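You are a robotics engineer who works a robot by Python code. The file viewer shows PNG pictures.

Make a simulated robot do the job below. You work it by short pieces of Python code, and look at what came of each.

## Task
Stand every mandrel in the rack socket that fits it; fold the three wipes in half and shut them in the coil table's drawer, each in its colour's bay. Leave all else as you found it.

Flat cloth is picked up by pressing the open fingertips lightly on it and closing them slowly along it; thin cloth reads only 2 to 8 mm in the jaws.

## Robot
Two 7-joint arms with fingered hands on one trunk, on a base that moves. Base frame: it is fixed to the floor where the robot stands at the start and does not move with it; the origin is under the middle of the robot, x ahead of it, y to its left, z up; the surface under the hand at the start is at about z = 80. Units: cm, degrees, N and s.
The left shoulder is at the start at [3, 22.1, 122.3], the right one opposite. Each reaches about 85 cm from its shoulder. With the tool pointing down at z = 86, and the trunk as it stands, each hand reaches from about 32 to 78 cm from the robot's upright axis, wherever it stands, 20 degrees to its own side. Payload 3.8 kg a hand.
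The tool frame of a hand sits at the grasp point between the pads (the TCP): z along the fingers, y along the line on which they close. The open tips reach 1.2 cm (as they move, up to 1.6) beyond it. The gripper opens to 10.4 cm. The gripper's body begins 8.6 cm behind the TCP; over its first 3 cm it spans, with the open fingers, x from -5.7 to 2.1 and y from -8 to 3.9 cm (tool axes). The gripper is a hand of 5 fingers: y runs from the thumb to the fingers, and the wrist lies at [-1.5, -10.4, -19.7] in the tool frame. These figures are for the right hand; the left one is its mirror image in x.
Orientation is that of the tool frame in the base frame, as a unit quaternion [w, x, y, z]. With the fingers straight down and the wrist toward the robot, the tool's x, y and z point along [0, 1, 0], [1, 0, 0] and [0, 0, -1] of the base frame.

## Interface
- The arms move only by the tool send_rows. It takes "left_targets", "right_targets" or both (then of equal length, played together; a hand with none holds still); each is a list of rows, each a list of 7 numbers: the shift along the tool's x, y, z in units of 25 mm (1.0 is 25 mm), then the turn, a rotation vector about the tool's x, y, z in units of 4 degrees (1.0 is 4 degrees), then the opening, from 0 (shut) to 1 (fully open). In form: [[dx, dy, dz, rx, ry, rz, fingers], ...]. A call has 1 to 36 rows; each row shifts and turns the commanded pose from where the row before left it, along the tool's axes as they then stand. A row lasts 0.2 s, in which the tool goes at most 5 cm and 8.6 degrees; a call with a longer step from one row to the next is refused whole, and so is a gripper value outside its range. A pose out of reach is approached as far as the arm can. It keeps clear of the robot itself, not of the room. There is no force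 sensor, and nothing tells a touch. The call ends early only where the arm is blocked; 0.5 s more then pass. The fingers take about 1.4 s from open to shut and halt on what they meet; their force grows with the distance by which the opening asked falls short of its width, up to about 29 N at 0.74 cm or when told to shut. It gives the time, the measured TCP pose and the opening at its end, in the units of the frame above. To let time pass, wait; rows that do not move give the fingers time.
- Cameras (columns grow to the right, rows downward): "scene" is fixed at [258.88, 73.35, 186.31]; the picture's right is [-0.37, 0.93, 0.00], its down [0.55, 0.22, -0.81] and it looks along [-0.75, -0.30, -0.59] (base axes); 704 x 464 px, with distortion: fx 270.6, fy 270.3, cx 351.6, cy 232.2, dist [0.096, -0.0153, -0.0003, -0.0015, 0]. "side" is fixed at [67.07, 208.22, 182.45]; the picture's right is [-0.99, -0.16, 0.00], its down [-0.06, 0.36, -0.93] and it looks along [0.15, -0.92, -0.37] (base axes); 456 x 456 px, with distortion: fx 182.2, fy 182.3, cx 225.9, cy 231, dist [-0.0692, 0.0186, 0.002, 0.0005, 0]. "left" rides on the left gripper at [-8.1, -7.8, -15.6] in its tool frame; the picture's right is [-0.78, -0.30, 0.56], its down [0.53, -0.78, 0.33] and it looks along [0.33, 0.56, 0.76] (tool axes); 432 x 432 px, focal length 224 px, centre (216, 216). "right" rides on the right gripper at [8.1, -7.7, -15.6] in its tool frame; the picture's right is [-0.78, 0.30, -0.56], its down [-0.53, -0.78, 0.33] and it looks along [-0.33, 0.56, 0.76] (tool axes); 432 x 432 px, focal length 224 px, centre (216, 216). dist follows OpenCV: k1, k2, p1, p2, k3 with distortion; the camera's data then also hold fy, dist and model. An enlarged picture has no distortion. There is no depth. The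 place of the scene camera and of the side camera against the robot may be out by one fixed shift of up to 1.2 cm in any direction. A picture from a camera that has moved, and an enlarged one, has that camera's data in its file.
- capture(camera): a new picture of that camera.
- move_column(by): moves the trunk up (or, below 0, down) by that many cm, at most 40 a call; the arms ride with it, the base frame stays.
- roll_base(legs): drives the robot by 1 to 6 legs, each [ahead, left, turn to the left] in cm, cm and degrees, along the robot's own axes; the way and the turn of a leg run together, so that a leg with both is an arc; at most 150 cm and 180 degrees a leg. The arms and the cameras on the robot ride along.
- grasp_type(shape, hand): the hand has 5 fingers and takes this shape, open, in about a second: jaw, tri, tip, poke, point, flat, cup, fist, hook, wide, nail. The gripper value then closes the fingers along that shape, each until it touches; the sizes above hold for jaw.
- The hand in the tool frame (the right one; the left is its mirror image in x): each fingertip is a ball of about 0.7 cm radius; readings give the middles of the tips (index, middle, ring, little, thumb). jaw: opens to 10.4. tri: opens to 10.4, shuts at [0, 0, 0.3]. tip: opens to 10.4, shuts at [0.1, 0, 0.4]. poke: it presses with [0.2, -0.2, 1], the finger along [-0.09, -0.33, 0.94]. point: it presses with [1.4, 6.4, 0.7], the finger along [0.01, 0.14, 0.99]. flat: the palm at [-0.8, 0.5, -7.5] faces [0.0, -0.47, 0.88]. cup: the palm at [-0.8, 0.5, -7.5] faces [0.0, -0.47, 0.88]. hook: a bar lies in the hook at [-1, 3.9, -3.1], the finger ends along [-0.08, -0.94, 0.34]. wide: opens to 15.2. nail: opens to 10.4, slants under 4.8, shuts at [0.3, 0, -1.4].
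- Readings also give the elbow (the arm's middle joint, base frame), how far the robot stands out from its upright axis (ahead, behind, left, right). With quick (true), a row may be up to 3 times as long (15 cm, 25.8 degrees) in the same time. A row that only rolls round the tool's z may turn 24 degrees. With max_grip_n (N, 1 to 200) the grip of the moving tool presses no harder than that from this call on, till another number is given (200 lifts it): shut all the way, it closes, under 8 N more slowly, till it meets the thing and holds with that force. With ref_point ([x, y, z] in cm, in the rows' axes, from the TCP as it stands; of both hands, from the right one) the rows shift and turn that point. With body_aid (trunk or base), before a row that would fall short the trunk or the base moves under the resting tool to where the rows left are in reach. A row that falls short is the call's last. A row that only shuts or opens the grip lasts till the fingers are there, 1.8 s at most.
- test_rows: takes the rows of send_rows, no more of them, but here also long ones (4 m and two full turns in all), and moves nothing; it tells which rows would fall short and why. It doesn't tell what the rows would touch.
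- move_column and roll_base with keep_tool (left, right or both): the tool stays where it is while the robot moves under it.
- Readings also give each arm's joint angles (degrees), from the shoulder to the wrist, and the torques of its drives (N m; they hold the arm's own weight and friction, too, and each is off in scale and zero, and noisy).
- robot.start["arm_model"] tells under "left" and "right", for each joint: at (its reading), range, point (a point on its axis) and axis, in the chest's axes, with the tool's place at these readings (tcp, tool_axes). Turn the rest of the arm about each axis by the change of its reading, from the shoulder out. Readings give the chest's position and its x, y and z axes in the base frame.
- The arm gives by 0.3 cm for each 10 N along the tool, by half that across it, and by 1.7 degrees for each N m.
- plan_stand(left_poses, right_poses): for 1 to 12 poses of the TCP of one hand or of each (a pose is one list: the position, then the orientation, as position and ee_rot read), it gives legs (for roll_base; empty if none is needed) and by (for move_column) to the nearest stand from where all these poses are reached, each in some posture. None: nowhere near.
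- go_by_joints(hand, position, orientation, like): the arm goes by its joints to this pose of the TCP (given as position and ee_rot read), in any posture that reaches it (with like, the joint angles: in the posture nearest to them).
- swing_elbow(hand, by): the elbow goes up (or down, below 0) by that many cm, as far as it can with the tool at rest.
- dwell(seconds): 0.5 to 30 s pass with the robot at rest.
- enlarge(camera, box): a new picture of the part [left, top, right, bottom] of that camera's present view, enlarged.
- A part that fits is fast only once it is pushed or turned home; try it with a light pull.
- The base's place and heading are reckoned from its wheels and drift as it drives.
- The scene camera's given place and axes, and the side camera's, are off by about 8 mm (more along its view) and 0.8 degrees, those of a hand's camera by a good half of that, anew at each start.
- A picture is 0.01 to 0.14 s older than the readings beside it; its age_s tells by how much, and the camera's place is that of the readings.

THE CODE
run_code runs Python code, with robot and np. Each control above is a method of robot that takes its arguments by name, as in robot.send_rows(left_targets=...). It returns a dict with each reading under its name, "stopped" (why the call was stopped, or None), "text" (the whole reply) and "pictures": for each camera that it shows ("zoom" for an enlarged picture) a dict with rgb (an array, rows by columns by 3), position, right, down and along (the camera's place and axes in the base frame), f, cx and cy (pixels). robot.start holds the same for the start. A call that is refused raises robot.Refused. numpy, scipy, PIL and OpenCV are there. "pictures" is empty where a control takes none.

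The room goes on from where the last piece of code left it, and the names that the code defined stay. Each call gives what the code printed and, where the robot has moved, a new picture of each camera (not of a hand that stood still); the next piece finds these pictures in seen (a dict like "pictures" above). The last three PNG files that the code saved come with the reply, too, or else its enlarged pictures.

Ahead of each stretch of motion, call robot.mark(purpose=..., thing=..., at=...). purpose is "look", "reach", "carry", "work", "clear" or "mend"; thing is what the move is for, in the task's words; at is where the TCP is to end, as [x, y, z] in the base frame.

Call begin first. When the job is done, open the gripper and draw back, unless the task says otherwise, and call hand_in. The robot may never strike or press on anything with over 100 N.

Request:
begin()

```text
The code runs in /workdir/runs/start0.
time: 0.0
left_position: [29.92, 20.75, 83.32]
left_ee_rot: [0.0, 0.707, 0.707, 0.0]
left_gripper_width: 10.37
left_shape: jaw
left_fingertips: [[-0.67, 5.71, 0.31], [1.1, 5.98, 0.39], [2.83, 6.05, 0.03], [4.34, 5.68, -1.96], [0.04, -5.96, 0.18]]
left_joint angles: [-34.2, 18.6, -3.4, 143.3, 1.5, -67.3, 18.2]
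left_joint torques: [0.27, 2.2, 1.17, 5.61, -0.15, 0.92, 0.01]
left_elbow: [-11.93, 31.18, 98.36]
right_position: [58.6, -11.46, 91.12]
right_ee_rot: [-0.001, 0.707, 0.707, -0.001]
right_gripper_width: 10.35
right_shape: jaw
right_fingertips: [[0.55, 5.73, 0.34], [-1.13, 5.92, 0.39], [-2.77, 5.85, -0.06], [-4.24, 5.68, -1.94], [-0.03, -5.94, 0.17]]
right_joint angles: [34.4, 8.3, -22.7, 92.0, 5.1, -82.7, 22.9]
right_joint torques: [15.15, -1.23, 4.22, 7.47, -0.28, 0.63, -0.25]
right_elbow: [19.83, -25.35, 98.6]
trunk travel left (down, up): [-29.7, 16.0]
robot x, y, heading: [-0.09, 0.05, 0.1]
stands out: [66.1, 31.7, 37.5, 31.7]
chest position: [-1.0, -0.02, 122.38]
chest axes: [[0.9976, 0.0, -0.0686], [0.0, 1.0, 0.0], [0.0686, 0.0, 0.9976]]
at 0 s; pictures: scene, right, left, side
```

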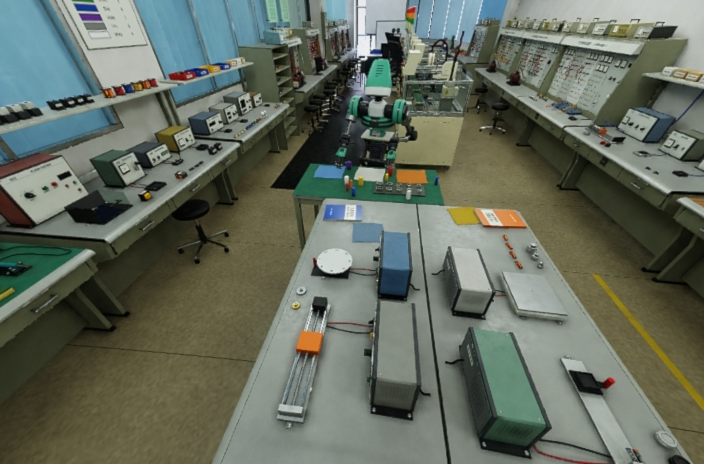

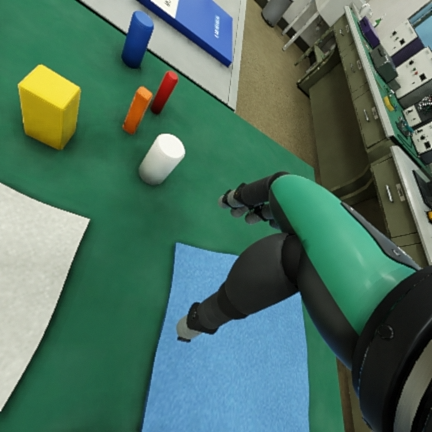

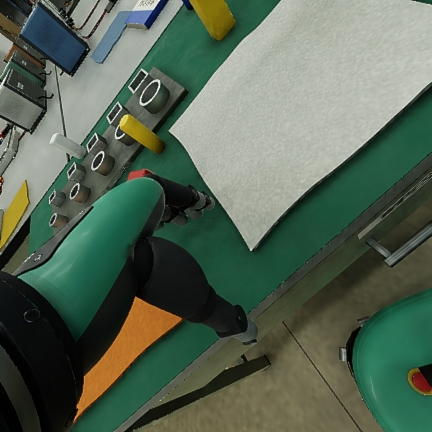

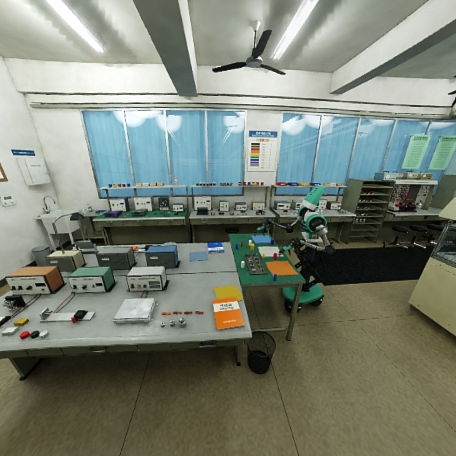

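```python
import numpy as np, cv2
from PIL import Image
print(robot.start.keys())
print(robot.start['text'])
print(robot.start['arm_model'])
for k,v in robot.start['pictures'].items():
    print(k,{a:b for a,b in v.items() if a!='rgb'})
r=robot.enlarge(camera='scene',box=[290,130,450,230])
print(r['text']); print({a:b for a,b in r['pictures']['zoom'].items() if a!='rgb'}, r['pictures']['zoom']['rgb'].shape)
r2=robot.enlarge(camera='side',box=[220,210,330,320])
```

```text
dict_keys(['stopped', 'text', 'time', 'left_position', 'left_ee_rot', 'left_gripper_width', 'left_shape', 'left_fingertips', 'left_joint angles', 'left_joint torques', 'left_elbow', 'right_position', 'right_ee_rot', 'right_gripper_width', 'right_shape', 'right_fingertips', 'right_joint angles', 'right_joint torques', 'right_elbow', 'trunk travel left (down, up)', 'robot x, y, heading', 'stands out', 'chest position', 'chest axes', 'pictures', 'arm_model'])
time: 0.0
left_position: [29.92, 20.75, 83.32]
left_ee_rot: [0.0, 0.707, 0.707, 0.0]
left_gripper_width: 10.37
left_shape: jaw
left_fingertips: [[-0.67, 5.71, 0.31], [1.1, 5.98, 0.39], [2.83, 6.05, 0.03], [4.34, 5.68, -1.96], [0.04, -5.96, 0.18]]
left_joint angles: [-34.2, 18.6, -3.4, 143.3, 1.5, -67.3, 18.2]
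left_joint torques: [0.27, 2.2, 1.17, 5.61, -0.15, 0.92, 0.01]
left_elbow: [-11.93, 31.18, 98.36]
right_position: [58.6, -11.46, 91.12]
right_ee_rot: [-0.001, 0.707, 0.707, -0.001]
right_gripper_width: 10.35
right_shape: jaw
right_fingertips: [[0.55, 5.73, 0.34], [-1.13, 5.92, 0.39], [-2.77, 5.85, -0.06], [-4.24, 5.68, -1.94], [-0.03, -5.94, 0.17]]
right_joint angles: [34.4, 8.3, -22.7, 92.0, 5.1, -82.7, 22.9]
right_joint torques: [15.15, -1.23, 4.22, 7.47, -0.28, 0.63, -0.25]
right_elbow: [19.83, -25.35, 98.6]
trunk travel left (down, up): [-29.7, 16.0]
robot x, y, heading: [-0.09, 0.05, 0.1]
stands out: [66.1, 31.7, 37.5, 31.7]
chest position: [-1.0, -0.02, 122.38]
chest axes: [[0.9976, 0.0, -0.0686], [0.0, 1.0, 0.0], [0.0686, 0.0, 0.9976]]
{'left': {'at': [-34.24, 18.56, -3.35, 143.27, 1.54, -67.32, 18.21], 'range': [[-66.0, 170.0], [-23.0, 147.0], [-147.0, 147.0], [2.0, 144.0], [-164.0, 164.0], [-115.0, 115.0], [-172.0, 172.0]], 'point': [[3.98, 15.2, 0.03], [3.98, 22.11, 0.03], [-0.69, 24.89, -6.84], [-9.18, 31.24, -24.57], [1.41, 28.64, -24.35], [21.81, 22.22, -18.04], [25.41, 22.22, -22.2]], 'axis': [[0.0, -1.0, 0.0], [0.8267, 0.0, -0.5626], [0.5333, -0.3183, 0.7837], [-0.2271, -0.9464, -0.2298], [-0.9148, 0.2882, -0.283], [-0.236, -0.9499, -0.2047], [-0.6551, -0.0001, 0.7555]], 'slides': [False, False, False, False, False, False, False], 'tcp': [33.58, 20.72, -37.0], 'tool_axes': [[0.0, 1.0, 0.0], [0.9976, 0.0, 0.0686], [0.0686, 0.0, -0.9976]]}, 'right': {'at': [34.35, 8.3, -22.67, 91.96, 5.1, -82.72, 22.9], 'range': [[-66.0, 170.0], [-23.0, 147.0], [-147.0, 147.0], [2.0, 144.0], [-164.0, 164.0], [-115.0, 115.0], [-172.0, 172.0]], 'point': [[3.98, -15.21, 0.02], [3.98, -22.11, 0.02], [8.88, -23.38, -7.13], [22.64, -25.2, -22.42], [32.49, -21.53, -19.52], [49.74,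 -12.92, -8.31], [53.34, -12.92, -12.46]], 'axis': [[0.0, -1.0, 0.0], [-0.8255, 0.0, -0.5644], [0.5585, -0.1442, -0.8169], [0.243, -0.9131, 0.3274], [0.7735, 0.3861, 0.5026], [0.2941, -0.9211, 0.255], [0.6549, -0.0001, -0.7557]], 'slides': [False, False, False, False, False, False, False], 'tcp': [61.5, -11.43, -27.27], 'tool_axes': [[0.0, 1.0, -0.0002], [0.9977, 0.0001, 0.0682], [0.0682, -0.0001, -0.9977]]}}
scene {'position': array([258.88,  73.35, 186.31]), 'right': array([-0.3737,  0.9276,  0.    ]), 'down': array([ 0.547 ,  0.2204, -0.8076]), 'along': array([-0.7491, -0.3018, -0.5898]), 'f': 270.6, 'cx': 351.6, 'cy': 232.2, 'fy': 270.3, 'dist': array([ 0.096 , -0.0153, -0.0003, -0.0015,  0.    ]), 'model': 'radial', 'age_s': 0.074}
right {'position': array([ 50.89,  -3.18, 106.52]), 'right': array([ 0.2951, -0.7765,  0.5568]), 'down': array([-0.778 , -0.5336, -0.3319]), 'along': array([ 0.5547, -0.3352, -0.7614]), 'f': 224.1, 'cx': 216.0, 'cy': 216.0, 'age_s': 0.019}
left {'position': array([22.16, 12.63, 98.87]), 'right': array([-0.2969, -0.7757, -0.5569]), 'down': array([-0.7766,  0.5355, -0.3318]), 'along': array([ 0.5557,  0.334 , -0.7614]), 'f': 224.1, 'cx': 216.0, 'cy': 216.0, 'age_s': 0.031}
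side {'position': array([ 67.07, 208.22, 182.45]), 'right': array([-0.9872, -0.1597,  0.    ]), 'down': array([-0.0587,  0.363 , -0.9299]), 'along': array([ 0.1485, -0.918 , -0.3678]), 'f': 182.2, 'cx': 225.9, 'cy': 231.0, 'fy': 182.3, 'dist': array([-0.0692,  0.0186,  0.002 ,  0.0005,  0.    ]), 'model': 'radial', 'age_s': 0.087}
4.44 times; it has an f, cx and cy of its own
{'position': array([258.88,  73.35, 186.31]), 'right': array([-0.3737,  0.9276,  0.    ]), 'down': array([ 0.547 ,  0.2204, -0.8076]), 'along': array([-0.7491, -0.3018, -0.5898]), 'f': 1201.1, 'cx': 271.6, 'cy': 459.1, 'age_s': 0.074} (461, 704, 3)
at 0 s; pictures: 002_zoom.png, 003_zoom.png
```

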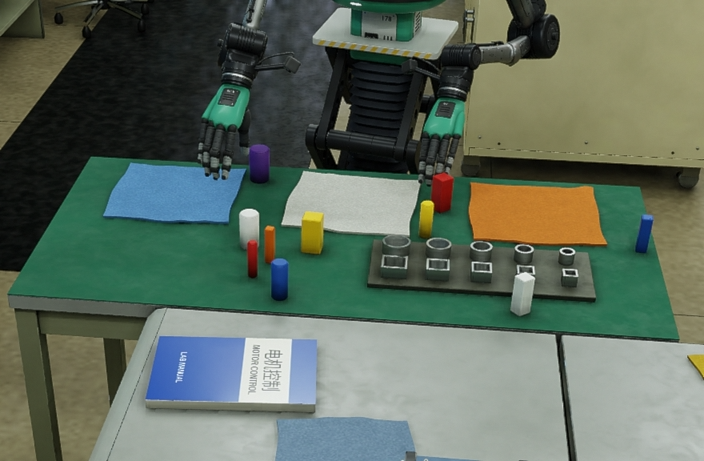

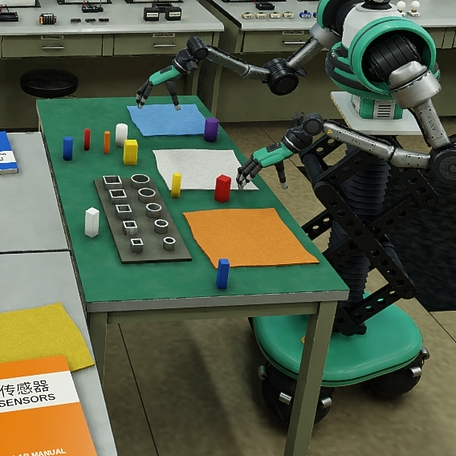

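```python
import os
def cam(p): return {a:b for a,b in p.items()}
def ray(p,u,v):
    x=(u-p['cx'])/p['f']; y=(v-p['cy'])/p.get('fy',p['f'])
    if 'dist' in p and p['dist'] is not None:
        K=np.array([[p['f'],0,p['cx']],[0,p.get('fy',p['f']),p['cy']],[0,0,1.]])
        x,y=cv2.undistortPoints(np.array([[[u,v]]],float),K,np.array(p['dist'],float))[0,0]
    d=np.array(p['right'])*x+np.array(p['down'])*y+np.array(p['along'])
    return np.array(p['position'],float),d/np.linalg.norm(d)
def onz(p,u,v,z=80.):
    o,d=ray(p,u,v); t=(z-o[2])/d[2]; return o+t*d
def proj(p,P):
    P=np.atleast_2d(P)-np.array(p['position'])
    x=P@np.array(p['right']);y=P@np.array(p['down']);z=P@np.array(p['along'])
    x=x/z;y=y/z
    if 'dist' in p and p['dist'] is not None:
        k1,k2,p1,p2,k3=p['dist']; r2=x*x+y*y; rad=1+k1*r2+k2*r2**2+k3*r2**3
        x,y=x*rad+2*p1*x*y+p2*(r2+2*x*x), y*rad+p1*(r2+2*y*y)+2*p2*x*y
    return np.stack([p['cx']+p['f']*x,p['cy']+p.get('fy',p['f'])*y],1)
def tri(obs):
    A=np.zeros((3,3));b=np.zeros(3)
    for p,u,v in obs:
        o,d=ray(p,u,v);M=np.eye(3)-np.outer(d,d);A+=M;b+=M@o
    X=np.linalg.solve(A,b)
    res=[np.linalg.norm(np.cross(X-ray(p,u,v)[0],ray(p,u,v)[1])) for p,u,v in obs]
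    return X,res
def zoom(c,box):
    return robot.enlarge(camera=c,box=box)['pictures']['zoom']
def save(im,name,s=1):
    if isinstance(im,dict): im=im['rgb']
    im=np.asarray(im).astype(np.uint8)
    if s!=1: im=cv2.resize(im,None,fx=s,fy=s,interpolation=cv2.INTER_CUBIC)
    Image.fromarray(im).save(name)
Z={}
Z['sc0']=r['pictures']['zoom'];Z['si0']=r2['pictures']['zoom']
Z['sc1']=zoom('scene',[325,155,443,215])
Z['si1']=zoom('side',[228,225,304,301])
for k in ['sc1','si1']: print(Z[k]['rgb'].shape,Z[k]['f'])
save(Z['sc1'],'a.png',2);save(Z['si1'],'b.png',2)
```

```text
(461, 704, 3) 1626.8
(456, 456, 3) 1071.4
at 0 s; pictures: a.png, b.png
```

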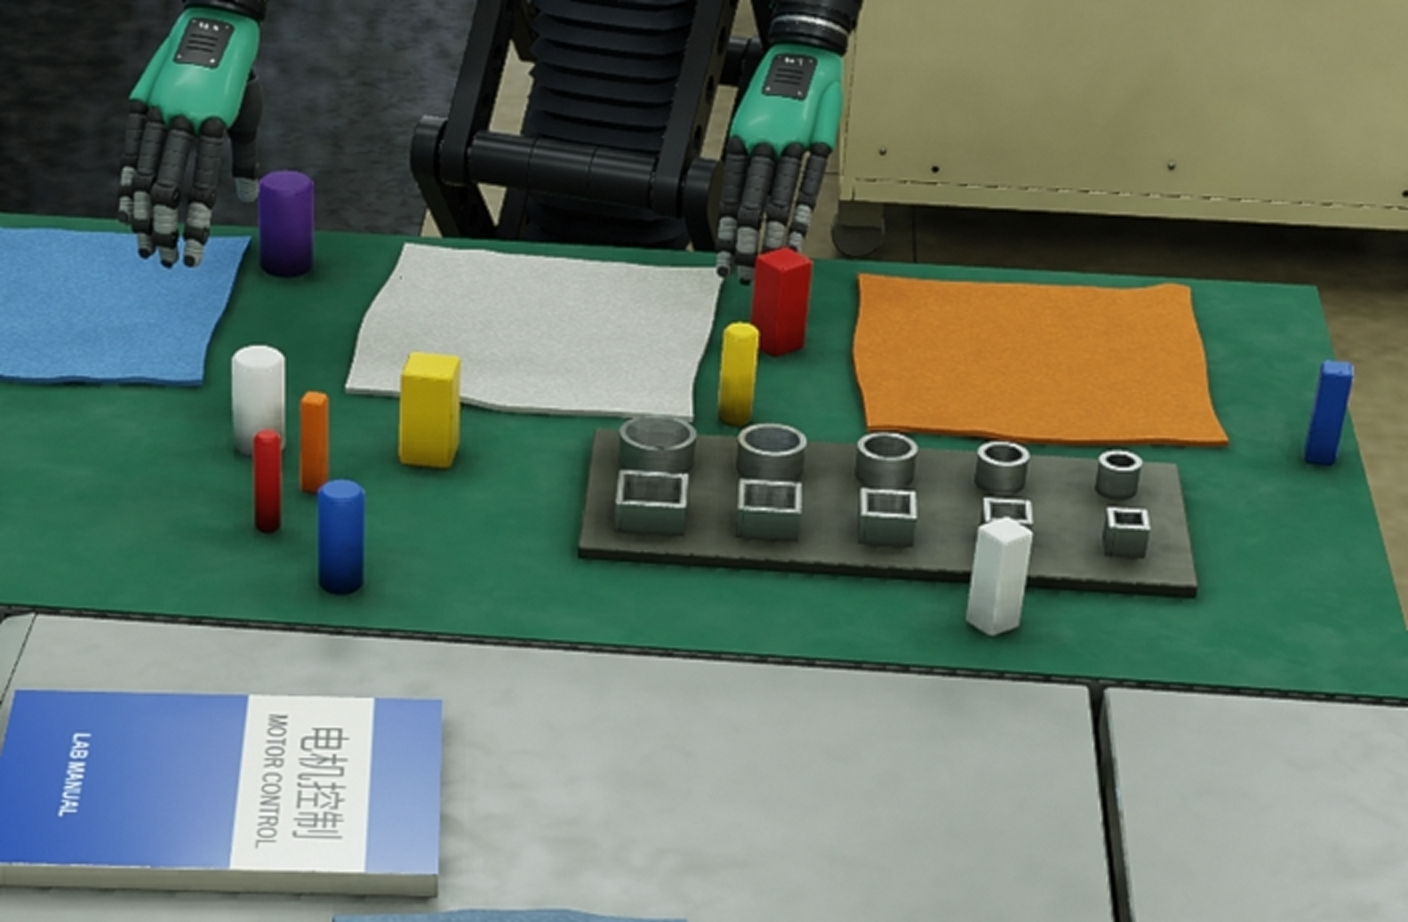

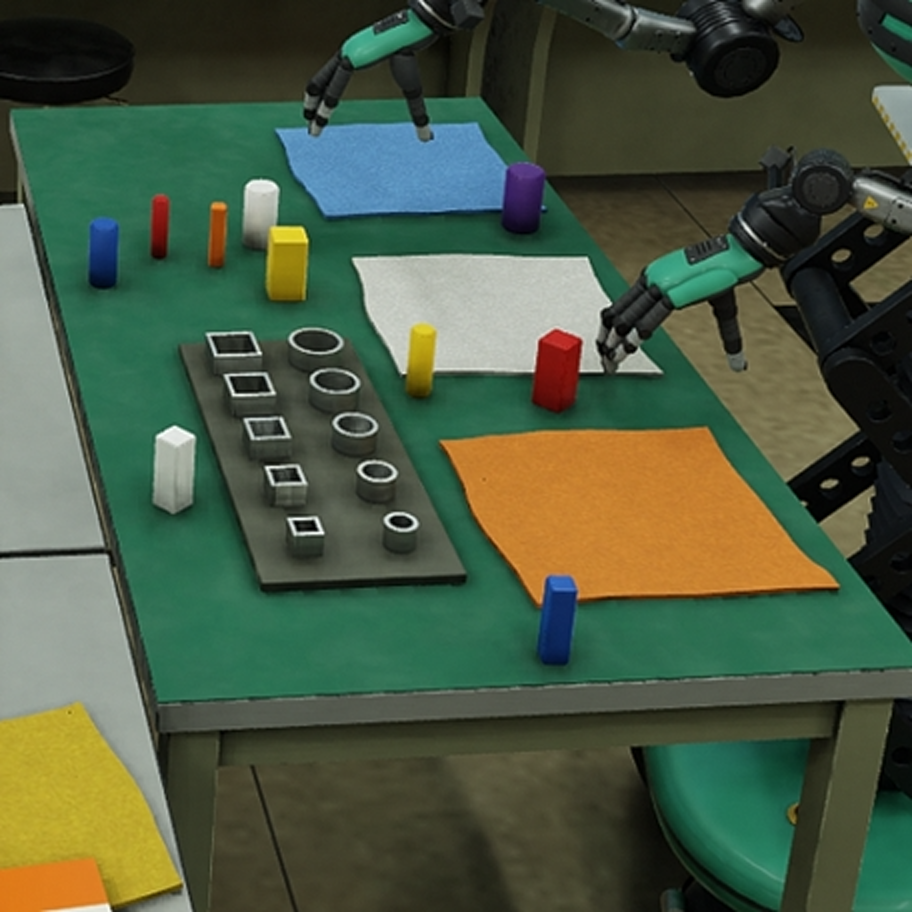

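```python
Z['L0']=robot.start['pictures']['left'];Z['R0']=robot.start['pictures']['right']
Z['L1']=zoom('left',[20,40,240,260])
Z['L2']=zoom('left',[232,140,432,340])
Z['R1']=zoom('right',[0,0,216,216])
save(Z['L1'],'a.png',2.5);save(Z['L2'],'b.png',2);save(Z['R1'],'c.png',2.5)
```

```text
at 0 s; pictures: a.png, b.png, c.png
```

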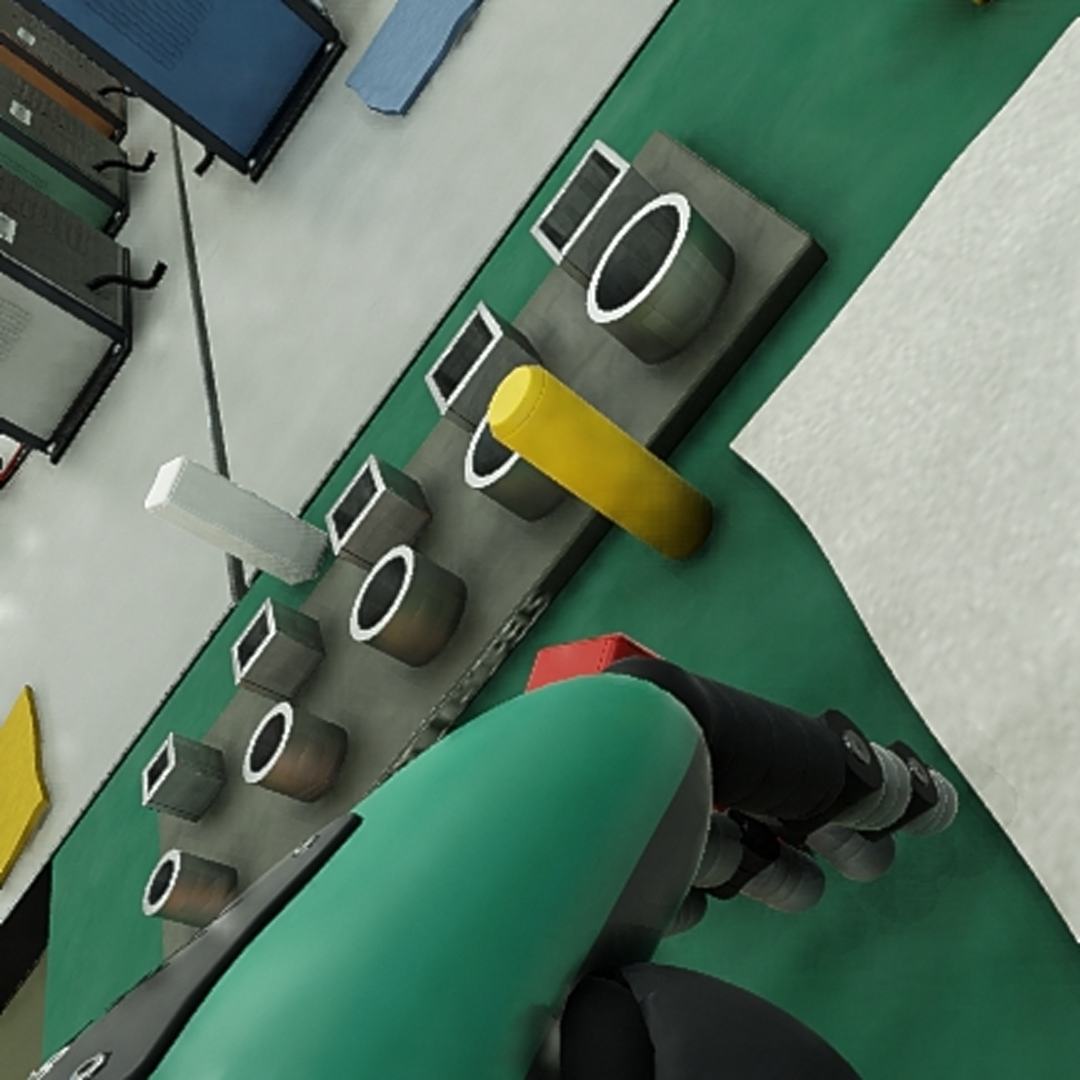

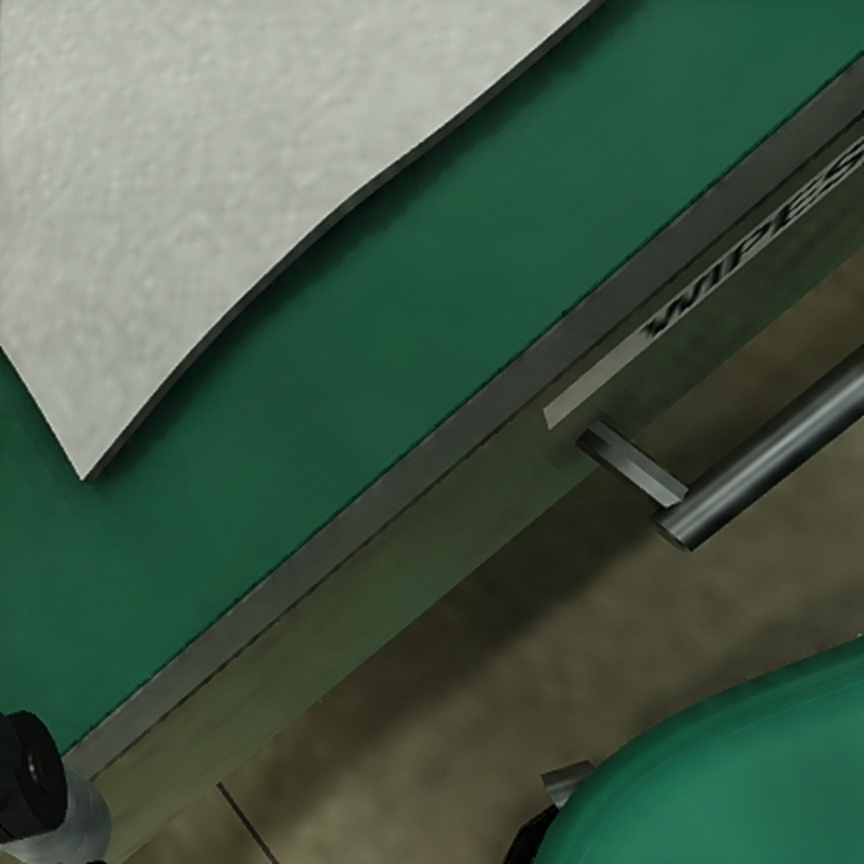

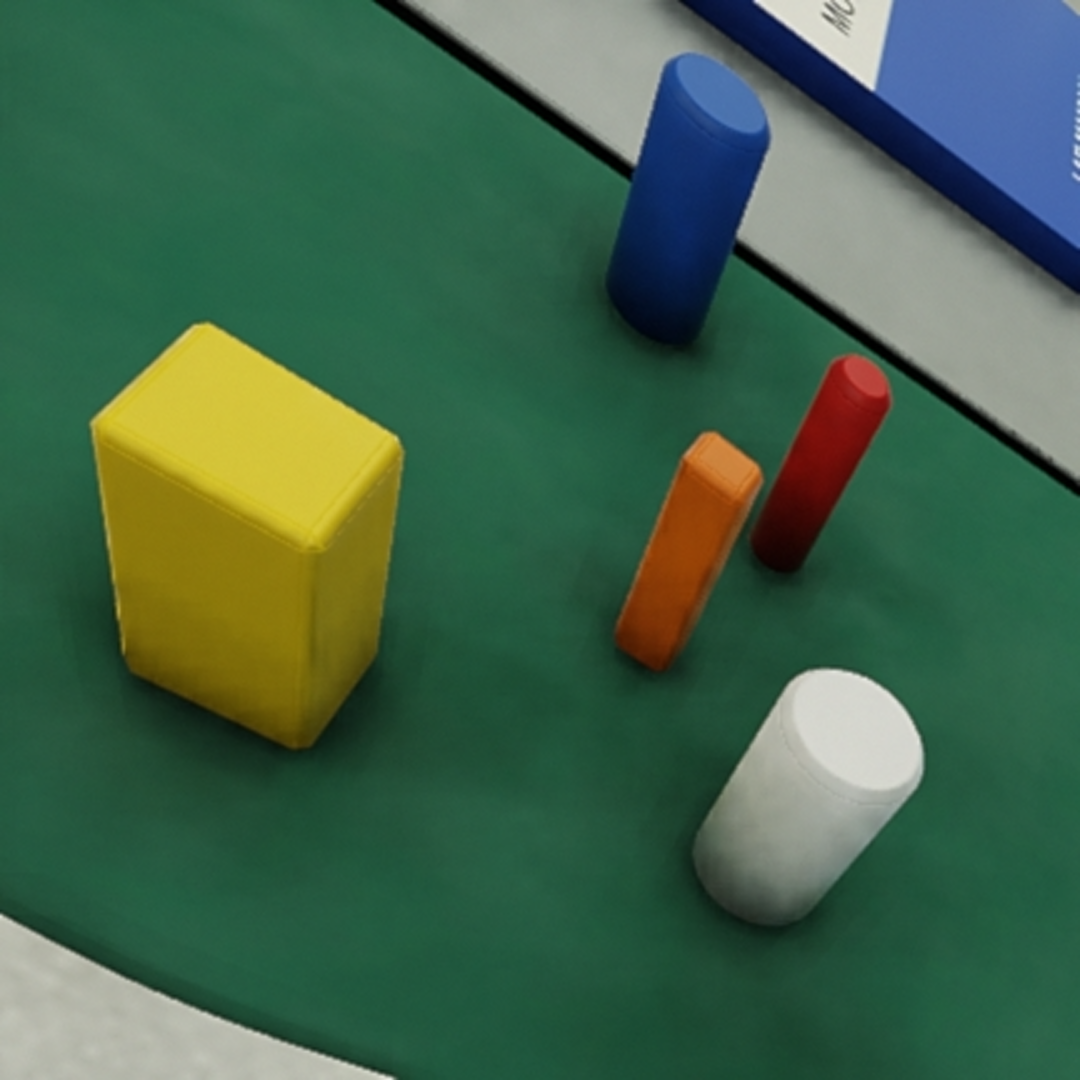

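```python
np.set_printoptions(precision=2,suppress=True,linewidth=160)
S=Z['sc1'];D=Z['si1']
pts={ # scene(2x), side(2x)
'purpleTop':((286,180),(524,169)),
'whiteCylTop':((258,355),(261,186)),
'redCylTop':((266,436),(160,198)),
'blueCylTop':((341,490),(104,224)),
'yelCylTop':((741,329),(423,329)),
'orangeSqTop':((315,398),(219,205)),
'yelSqTop':((432,363),(289,234)),
'redSqTop':((783,258),(560,338)),
'whiteSqTop':((1004,529),(176,435)),
'blueSqTop':((1337,368),(561,582)),
'r1':((658,433),(315,342)),'r2':((772,439),(335,382)),'r3':((887,447),(355,426)),'r4':((1003,454),(377,473)),'r5':((1120,461),(400,524)),
's1':((652,488),(234,345)),'s2':((770,495),(249,386)),'s3':((888,503),(266,430)),'s4':((1008,511),(285,477)),'s5':((1128,519),(305,528)),
'wh_nr':((405,244),(587,257)),'wh_nl':((723,268),(662,373)),'wh_fl':((692,416),(402,372)),'wh_fr':((346,388),(353,258)),
'or_nr':((860,274),(708,428)),'or_nl':((1189,285),(838,587)),'or_fl':((1227,440),(538,603)),'or_fr':((868,428),(441,441)),
'bl_nl':((250,237),(548,209)),'bl_fl':((202,381),(327,215)),
'rack_fl':((1196,589),(262,583)),'rack_nl':((1176,464),(466,576)),'rack_fr':((579,549),(179,345)),
}
for k,(a,b) in pts.items():
    X,res=tri([(S,a[0]/2,a[1]/2),(D,b[0]/2,b[1]/2)])
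    print(k,X,np.round(res,2))
```

```text
purpleTop [ 40.85 -16.18  89.01] [3.79 3.79]
whiteCylTop [69.33 -6.53 88.82] [3.43 3.43]
redCylTop [79.88 -1.55 88.65] [3.21 3.21]
blueCylTop [85.07  5.84 88.61] [3.17 3.17]
yelCylTop [52.94 23.15 88.75] [3.58 3.58]
orangeSqTop [73.56 -0.64 88.73] [3.22 3.22]
yelSqTop [66.01  4.98 88.81] [3.42 3.42]
redSqTop [40.31 22.68 88.8 ] [3.72 3.72]
whiteSqTop [74.44 46.44 88.6 ] [3.23 3.23]
blueSqTop [43.67 62.71 88.72] [3.6 3.6]
r1 [62.82 20.45 84.91] [3.49 3.49]
r2 [60.84 27.96 84.93] [3.5 3.5]
r3 [58.98 35.54 84.87] [3.52 3.52]
r4 [57.09 43.11 84.86] [3.55 3.55]
r5 [55.26 50.71 84.87] [3.6 3.6]
s1 [70.53 22.42 84.86] [3.39 3.39]
s2 [68.72 30.04 84.89] [3.45 3.45]
s3 [66.85 37.58 84.84] [3.47 3.47]
s4 [64.94 45.17 84.84] [3.46 3.46]
s5 [63.06 52.72 84.81] [3.47 3.47]
wh_nr [34.08 -8.9  82.36] [3.84 3.84]
wh_nl [29.35 15.55 82.32] [3.95 3.95]
wh_fl [54.36 20.51 82.42] [3.5 3.5]
wh_fr [59.04 -4.02 82.27] [3.5 3.5]
or_nr [26.54 25.62 82.37] [3.92 3.92]
or_nl [19.78 49.61 82.48] [4.12 4.12]
or_fl [44.26 56.48 82.43] [3.67 3.67]
or_fr [51.08 32.46 82.21] [3.49 3.49]
bl_nl [ 37.22 -20.74  82.33] [3.82 3.82]
bl_fl [ 61.94 -14.08  82.38] [3.43 3.43]
rack_fl [66.29 58.06 82.55] [3.33 3.33]
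rack_nl [49.8  53.9  82.64] [3.7 3.7]
rack_fr [76.   19.23 82.51] [3.27 3.27]
at 0 s; pictures: none, as the robot has not moved
```

```python
from scipy.spatial.transform import Rotation as Rot
def q2R(q): return Rot.from_quat([q[1],q[2],q[3],q[0]]).as_matrix()
def R2q(R):
    q=Rot.from_matrix(R).as_quat(); return [q[3],q[0],q[1],q[2]]
st=robot.start
def tips(st,h):
    return np.array(st[h+'_position'])+np.array(st[h+'_fingertips'])@q2R(st[h+'_ee_rot']).T
TL=tips(st,'left');TR=tips(st,'right')
print(TL,TR)
def draw(p,P,s=2,col=(255,0,255),im=None):
    if im is None: im=cv2.resize(p['rgb'],None,fx=s,fy=s,interpolation=cv2.INTER_CUBIC).copy()
    for u,v in proj(p,P): cv2.circle(im,(int(u*s),int(v*s)),3,col,-1)
    return im
def crop(p,box,s,grid=10,name=None,im=None):
    im=(p['rgb'] if im is None else im)[box[1]:box[3],box[0]:box[2]]
    im=cv2.resize(im,None,fx=s,fy=s,interpolation=cv2.INTER_CUBIC).copy()
    for u in range((box[0]//grid+1)*grid,box[2],grid):
        x=int((u-box[0])*s); cv2.line(im,(x,0),(x,8),(255,255,0),1); cv2.putText(im,str(u),(x-10,20),0,0.35,(255,255,0),1)
    for v in range((box[1]//grid+1)*grid,box[3],grid):
        y=int((v-box[1])*s); cv2.line(im,(0,y),(8,y),(255,255,0),1); cv2.putText(im,str(v),(10,y+4),0,0.35,(255,255,0),1)
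    if name: Image.fromarray(im).save(name)
    return im
a=draw(S,np.vstack([TL,TR]));save(a[:400,:900],'a.png',1.5)
b=draw(D,np.vstack([TL,TR]));save(b[:450,250:],'b.png',2)
c=np.hstack([draw(Z['L0'],TL),draw(Z['R0'],TR)]);save(c,'c.png')
```

```text
[[35.63 20.08 83.01]
 [35.9  21.85 82.93]
 [35.97 23.58 83.29]
 [35.6  25.09 85.28]
 [23.96 20.79 83.14]] [[ 64.33 -10.91  90.76]
 [ 64.52 -12.59  90.71]
 [ 64.45 -14.23  91.16]
 [ 64.29 -15.7   93.04]
 [ 52.66 -11.49  90.97]]
at 0 s; pictures: a.png, b.png, c.png
```

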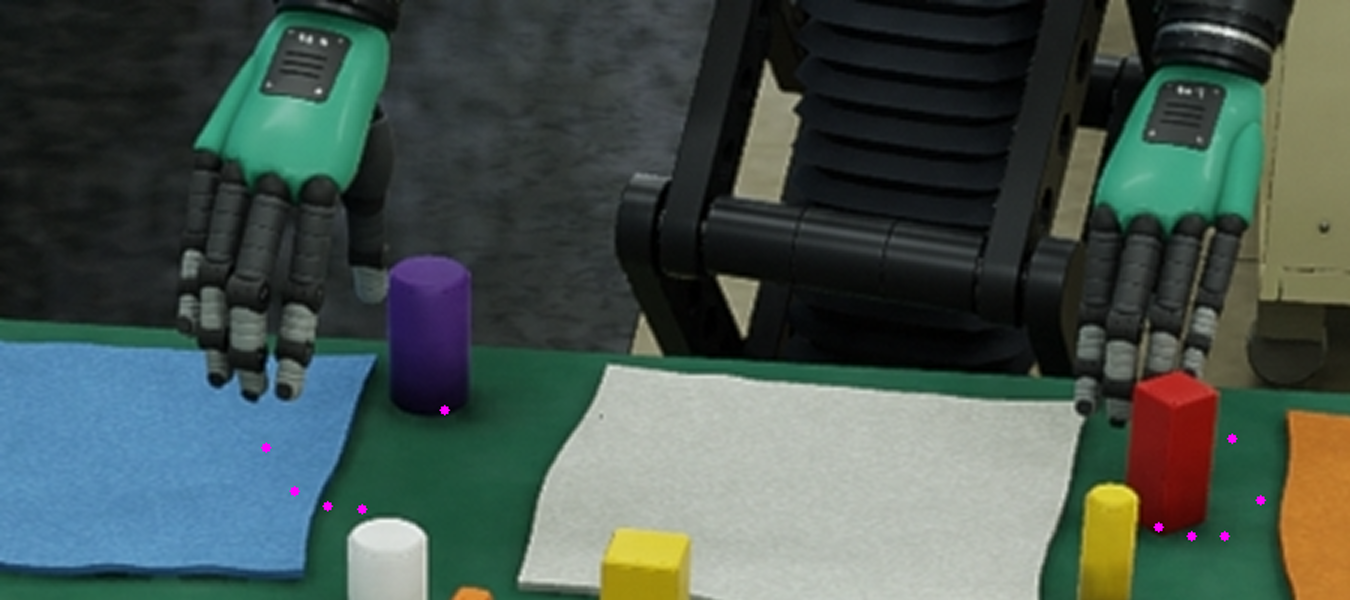

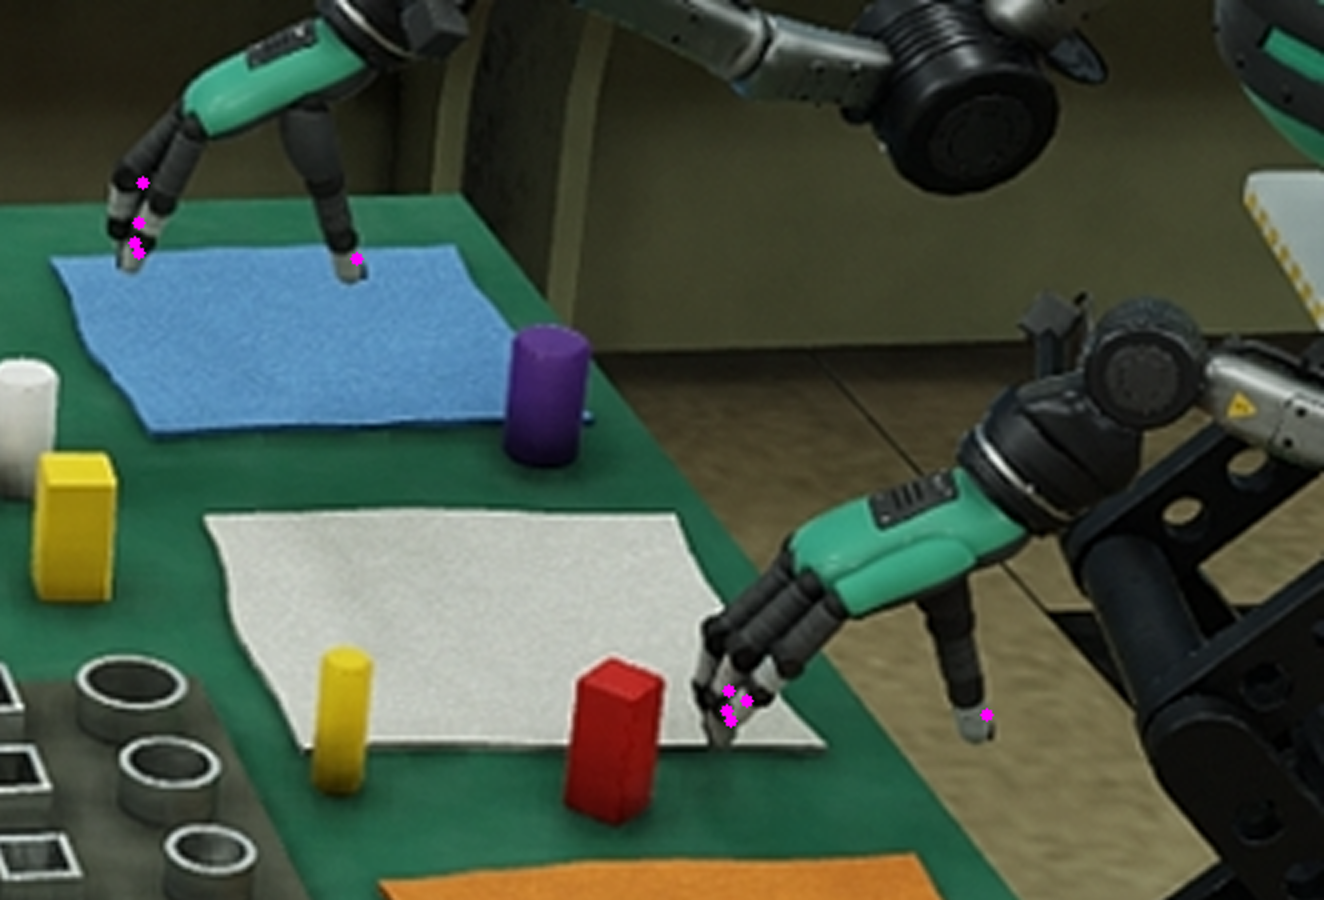

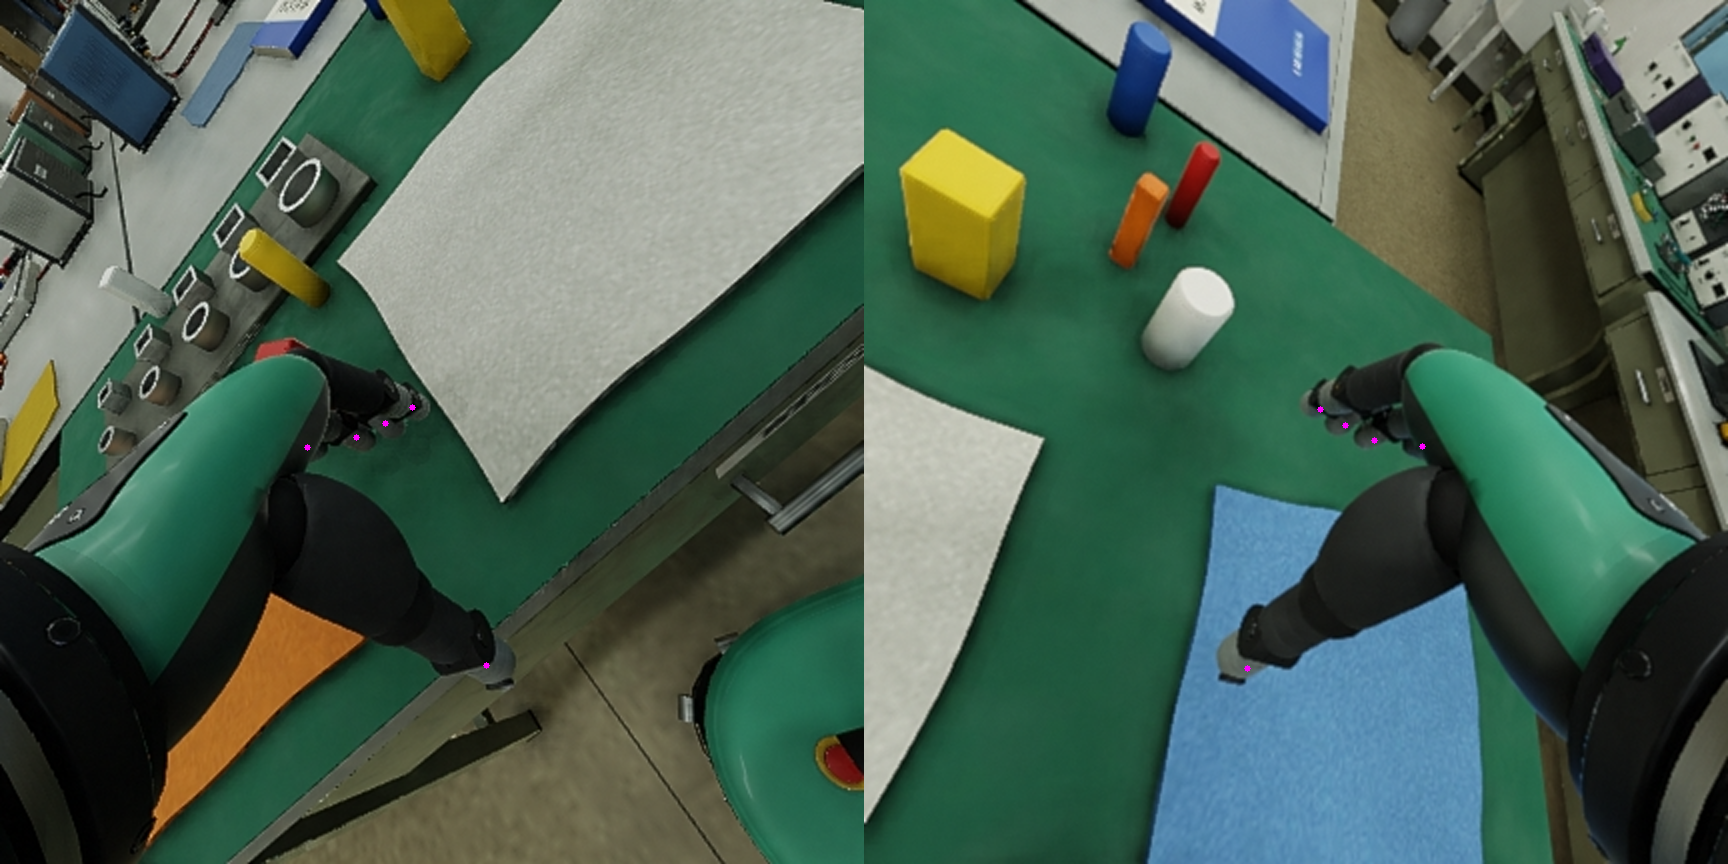

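```python
from scipy.optimize import least_squares
CAL={c:np.zeros(6) for c in ['scene','side','left','right']}
def cor(p,c,cal=None):
    k=(CAL if cal is None else cal)[c]
    M=np.stack([p['right'],p['down'],p['along']],1).astype(float)
    U,_,Vt=np.linalg.svd(M);M=U@Vt
    M2=M@Rot.from_rotvec(np.radians(k[3:])).as_matrix()
    q=dict(p);q['position']=np.array(p['position'])+M@k[:3];q['right']=M2[:,0];q['down']=M2[:,1];q['along']=M2[:,2]
    return q
OBS=[] # (name, cam, pic, u,v, sigma_px)
for k,(a,b) in pts.items():
    OBS.append((k,'scene',S,a[0]/2,a[1]/2,0.8));OBS.append((k,'side',D,b[0]/2,b[1]/2,0.8))
KN={'Ri':TR[0],'Rm':TR[1],'Rr':TR[2],'Rt':TR[4],'Li':TL[0],'Lm':TL[1],'Lt':TL[4],'Lr':TL[2]}
for k,u,v in [('Ri',290,383),('Rm',253,382),('Rr',218,366),('Rt',370,286),('Li',1087,400),('Lm',1120,408)]: OBS.append((k,'scene',S,u/3,v/3,2))
for k,u,v in [('Ri',130,257),('Rt',350,266),('Lt',974,724),('Li',718,728)]: OBS.append((k,'side',D,(u/2+250)/2,v/4,1.5))
for k,u,v in [('wh_fl',339,262),('wh_nl',503,499),('rack_fr',306,132)]: OBS.append((k,'left',Z['L0'],u/2,v/2,1))
for k,u,v in [('Lt',494,662),('Li',415,402),('Lm',392,424),('Lr',361,438)]: OBS.append((k,'left',Z['L0'],u/2,v/2,2.5))
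for k,u,v in [('r1',638,258),('s1',580,202),('s2',463,359),('r3',382,595),('s3',355,505),('r4',268,745),('s4',254,642),('r5',160,884),('s5',157,770),('yelCylTop',513,401),('whiteSqTop',166,485)]: OBS.append((k,'left',Z['L1'],u/2.5,v/2.5,1))
for k,u,v in [('yelSqTop',252,430),('blueCylTop',720,97),('redCylTop',865,378),('orangeSqTop',724,463),('whiteCylTop',856,730)]: OBS.append((k,'right',Z['R1'],u/2.5,v/2.5,1.2))
for k,u,v in [('wh_fr',1044,438),('bl_fl',1216,486)]: OBS.append((k,'right',Z['R0'],(u-864)/2,v/2,1))
for k,u,v in [('Rt',1238,659),('Ri',1315,403),('Rm',1337,423),('Rr',1367,436)]: OBS.append((k,'right',Z['R0'],(u-864)/2,v/2,2.5))
def BA(OBS,KN,groups=(),verbose=True):
    names=sorted({o[0] for o in OBS if o[0] not in KN})
    cs=list(CAL)
    X0=[]
    for n in names:
        X0.append(tri([(cor(o[2],o[1]),o[3],o[4]) for o in OBS if o[0]==n])[0])
    def unpack(x):
        cal={c:x[6*i:6*i+6] for i,c in enumerate(cs)}
        P=dict(zip(names,x[24:].reshape(-1,3)));P.update(KN);return cal,P
    def f(x):
        cal,P=unpack(x);r=[];cache={}
        for n,c,p,u,v,s in OBS:
            if id(p) not in cache: cache[id(p)]=cor(p,c,cal)
            r+=list((proj(cache[id(p)],P[n])[0]-[u,v])/s)
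        for c in cs:
            sg=[1.2,1.2,1.5,1,1,1] if c in('scene','side') else [.35,.35,.35,.4,.4,.4]
            r+=list(cal[c]/sg)
        for g,s in groups:
            z=np.array([P[n][2] for n in g]);r+=list((z-z.mean())/s)
        return np.array(r)
    x0=np.concatenate([np.concatenate([CAL[c] for c in cs]),np.ravel(X0)])
    sol=least_squares(f,x0,loss='soft_l1',f_scale=2)
    cal,P=unpack(sol.x)
    if verbose:
        r=f(sol.x)
        for i,o in enumerate(OBS):
            if np.abs(r[2*i:2*i+2]).max()>2: print('res',o[0],o[1],r[2*i:2*i+2]*o[5])
        print('rms',np.sqrt(np.mean(r**2)))
    return cal,P
G=[([k for k in pts if k.endswith('Top')],0.05),([f'{a}{i}' for a in 'rs' for i in range(1,6)],0.02),([k for k in pts if k[:3] in('wh_','or_','bl_')],0.1)]
cal,P=BA(OBS,KN,G)
CAL.update(cal)
for c in CAL: print(c,CAL[c])
for k in pts: print(k,P[k])
```

```text
res Li side [ 0.15 -6.68]
rms 0.4680577173506115
scene [ 0.15  0.03 -0.2  -1.4   0.74  0.39]
side [ 0.44 -0.94 -0.48 -0.15 -0.04 -0.14]
left [-0.15 -0.02 -0.16 -0.03 -0.15  0.23]
right [ 0.27  0.2  -0.33 -0.06  0.02 -0.16]
purpleTop [ 41.51 -12.91  86.91]
whiteCylTop [69.75 -3.76 86.91]
redCylTop [80.33  1.07 86.88]
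blueCylTop [85.54  8.32 86.9 ]
yelCylTop [53.5  25.93 86.87]
orangeSqTop [74.04  2.02 86.89]
yelSqTop [66.56  7.71 86.92]
redSqTop [41.09 25.64 86.89]
whiteSqTop [75.04 48.76 86.87]
blueSqTop [44.48 65.3  86.9 ]
r1 [63.48 23.04 83.09]
r2 [61.49 30.56 83.09]
r3 [59.69 38.13 83.09]
r4 [57.82 45.66 83.09]
r5 [56.01 53.24 83.09]
s1 [71.14 24.92 83.09]
s2 [69.32 32.5  83.09]
s3 [67.5  40.03 83.09]
s4 [65.64 47.58 83.09]
s5 [63.81 55.13 83.09]
wh_nr [34.97 -5.54 80.39]
wh_nl [30.3  18.77 80.4 ]
wh_fl [55.01 23.23 80.44]
wh_fr [59.8  -1.09 80.42]
or_nr [27.49 28.72 80.41]
or_nl [20.76 52.55 80.46]
or_fl [45.06 59.05 80.49]
or_fr [51.88 35.19 80.38]
bl_nl [ 38.09 -17.26  80.38]
bl_fl [ 62.56 -11.09  80.44]
rack_fl [67.05 60.38 80.77]
rack_nl [50.59 56.44 80.8 ]
rack_fr [76.7  21.75 80.85]
at 0 s; pictures: none, as the robot has not moved
```

```python
from scipy.spatial import ConvexHull
from scipy.ndimage import map_coordinates, gaussian_filter
ZT=79.95
def shape_pts(kind,x,y,yaw,a,b,z0,h,ch=0.2,R=None):
    # returns 3D vertices; local origin at the middle of the bottom
    V=[]
    if kind=='cyl':
        t=np.linspace(0,2*np.pi,64,endpoint=False)
        for r_,z in [(a/2-ch,0),(a/2,ch),(a/2,h-ch),(a/2-ch,h)]:
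            V.append(np.stack([r_*np.cos(t),r_*np.sin(t),np.full_like(t,z)],1))
    else:
        for d,z in [(ch,0),(0,ch),(0,h-ch),(ch,h)]:
            for sx in(-1,1):
                for sy in(-1,1):
                    V.append([[sx*(a/2-d),sy*(b/2-d-ch*0.6),z],[sx*(a/2-d-ch*0.6),sy*(b/2-d),z]])
    V=np.vstack(V)
    Rz=Rot.from_euler('z',yaw,degrees=True).as_matrix()
    if R is not None: Rz=R@Rz
    return V@Rz.T+[x,y,z0]
def hull2(p,V):
    uv=proj(p,V);return uv[ConvexHull(uv).vertices]
def samp(poly,step):
    out=[];nrm=[]
    q=np.vstack([poly,poly[:1]]);L=np.r_[0,np.cumsum(np.linalg.norm(np.diff(q,axis=0),axis=1))]
    s=np.arange(step/2,L[-1],step);i=np.searchsorted(L,s)-1
    t=(s-L[i])/(L[i+1]-L[i]);d=q[i+1]-q[i]
    pt=q[i]+d*t[:,None];n=np.stack([d[:,1],-d[:,0]],1);n/=np.linalg.norm(n,axis=1)[:,None]
    if np.mean(np.sum(n*(pt-poly.mean(0)),1))<0:n=-n
    return pt,n
_lab={}
def lab(p):
    k=id(p['rgb'])
    if k not in _lab: _lab[k]=(p['rgb'],gaussian_filter(cv2.cvtColor(np.ascontiguousarray(p['rgb']).astype(np.uint8),cv2.COLOR_RGB2LAB).astype(float),(0.7,0.7,0)))
    return _lab[k][1]
def edges(p,pt,n,rng,w=(0.7,1,1),thr=3):
    L=lab(p);ts=np.arange(-rng,rng+.01,0.25)
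    Q=pt[:,None,:]+ts[None,:,None]*n[:,None,:]
    vals=np.stack([map_coordinates(L[...,c],[Q[...,1]-.5,Q[...,0]-.5],order=1,mode='nearest')*w[c] for c in range(3)],-1)
    g=np.linalg.norm(vals[:,4:]-vals[:,:-4],axis=-1);tm=ts[2:-2]
    g2=g*np.exp(-0.5*(tm/rng)**2)
    j=g2.argmax(1);gm=g[np.arange(len(j)),j]
    W=np.clip(g-0.6*gm[:,None],0,None)*(np.abs(tm[None]-tm[j][:,None])<1.6)
    t=(W*tm).sum(1)/(W.sum(1)+1e-9)
    H,Wd=L.shape[:2]
    ok=(gm>thr)&(j>0)&(j<len(tm)-1)&(pt[:,0]>rng)&(pt[:,0]<Wd-rng)&(pt[:,1]>rng)&(pt[:,1]<H-rng)
    return (pt+t[:,None]*n)[ok]
def sdist(poly,E):
    q=np.vstack([poly,poly[:1]]);d=np.diff(q,axis=0);l=np.linalg.norm(d,axis=1);k=l>1e-6
    n=np.stack([d[:,1],-d[:,0]],1)[k]/l[k,None];a=q[:-1][k]
    if np.mean(np.sum(n*(a-poly.mean(0)),1))<0:n=-n
    return np.max(np.einsum('ejk,jk->ej',E[:,None,:]-a[None],n),1)
def fit(model,x0,sig,views,rngs=(6,4,2.5,2),mask=None,verbose=False,wts=None):
    # model(x)-> list of vertex sets (convex); views: list of corrected pictures
    x=np.array(x0,float);x0=x.copy();sig=np.array(sig,float)
    for rng in rngs:
        E=[]
        for vi,p in enumerate(views):
            for si,V in enumerate(model(x)):
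                h=hull2(p,V);per=np.linalg.norm(np.diff(np.vstack([h,h[:1]]),axis=0),axis=1).sum()
                pt,n=samp(h,max(1.5,per/120));e=edges(p,pt,n,rng)
                if mask is not None and len(e): e=e[mask(vi,p,e)]
                if len(e):E.append((vi,si,e))
        def f(x):
            Vs=model(x)
            return np.concatenate([sdist(hull2(views[vi],Vs[si]),e)*(1 if wts is None else wts[vi]) for vi,si,e in E]+[(x-x0)/sig])
        sol=least_squares(f,x,loss='cauchy',f_scale=0.6,x_scale=np.minimum(sig,1));x=sol.x
    rr=f(x)
    return x,np.median(np.abs(rr)),E
def overlay(p,Vs,s=2,col=(255,0,255),im=None,th=1):
    if im is None: im=cv2.resize(np.ascontiguousarray(p['rgb']),None,fx=s,fy=s,interpolation=cv2.INTER_CUBIC).copy()
    for V in Vs:
        h=hull2(p,V);cv2.polylines(im,[np.round((h*s-.5)*16).astype(np.int32)],True,col,th,cv2.LINE_AA,4)
    return im
Sc=cor(S,'scene');Dc=cor(D,'side');L1c=cor(Z['L1'],'left');R1c=cor(Z['R1'],'right')
for u,v in [(203,326),(396,440),(312,535),(98,425)]: print(onz(R1c,u/2.5,v/2.5,86.85))
for u,v in [(756,258),(784,250),(810,257),(782,267)]: print('red',onz(Sc,u/2,v/2,86.85))
for u,v in [(540,339),(559,330),(581,337),(563,347)]: print('red',onz(Dc,u/2,v/2,86.85))
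for u,v in [(979,527),(1008,519),(1031,529),(1002,540)]: print('wh',onz(Sc,u/2,v/2,86.85))
for u,v in [(158,435),(175,427),(196,434),(178,444)]: print('wh',onz(Dc,u/2,v/2,86.85))
for u,v in [(709,434),(760,470),(735,497),(684,460)]: print('or',onz(R1c,u/2.5,v/2.5,86.8))
for u,v in [(597,140),(630,165),(558,265),(530,235)]: print('s1',onz(L1c,u/2.5,v/2.5,83.09))
```

```text
[67.94  9.53 86.85]
[68.51  6.3  86.85]
[65.45  5.87 86.85]
[64.78  9.01 86.85]
red [41.72 23.8  86.85]
red [39.63 25.34 86.85]
red [40.12 27.4  86.85]
red [42.52 25.95 86.85]
red [42.94 26.06 86.85]
red [41.04 23.98 86.85]
red [39.13 25.03 86.85]
red [40.96 27.27 86.85]
wh [75.38 47.25 86.85]
wh [73.69 48.74 86.85]
wh [74.44 50.34 86.85]
wh [76.5  48.93 86.85]
wh [76.59 48.84 86.85]
wh [75.25 47.29 86.85]
wh [73.39 48.14 86.85]
wh [74.79 50.01 86.85]
or [74.6   2.69 86.8 ]
or [74.77  1.39 86.8 ]
or [73.45  1.38 86.8 ]
or [73.34  2.66 86.8 ]
s1 [74.28 23.35 83.09]
s1 [69.85 22.22 83.09]
s1 [68.53 26.63 83.09]
s1 [72.9  27.78 83.09]
at 0 s; pictures: none, as the robot has not moved
```

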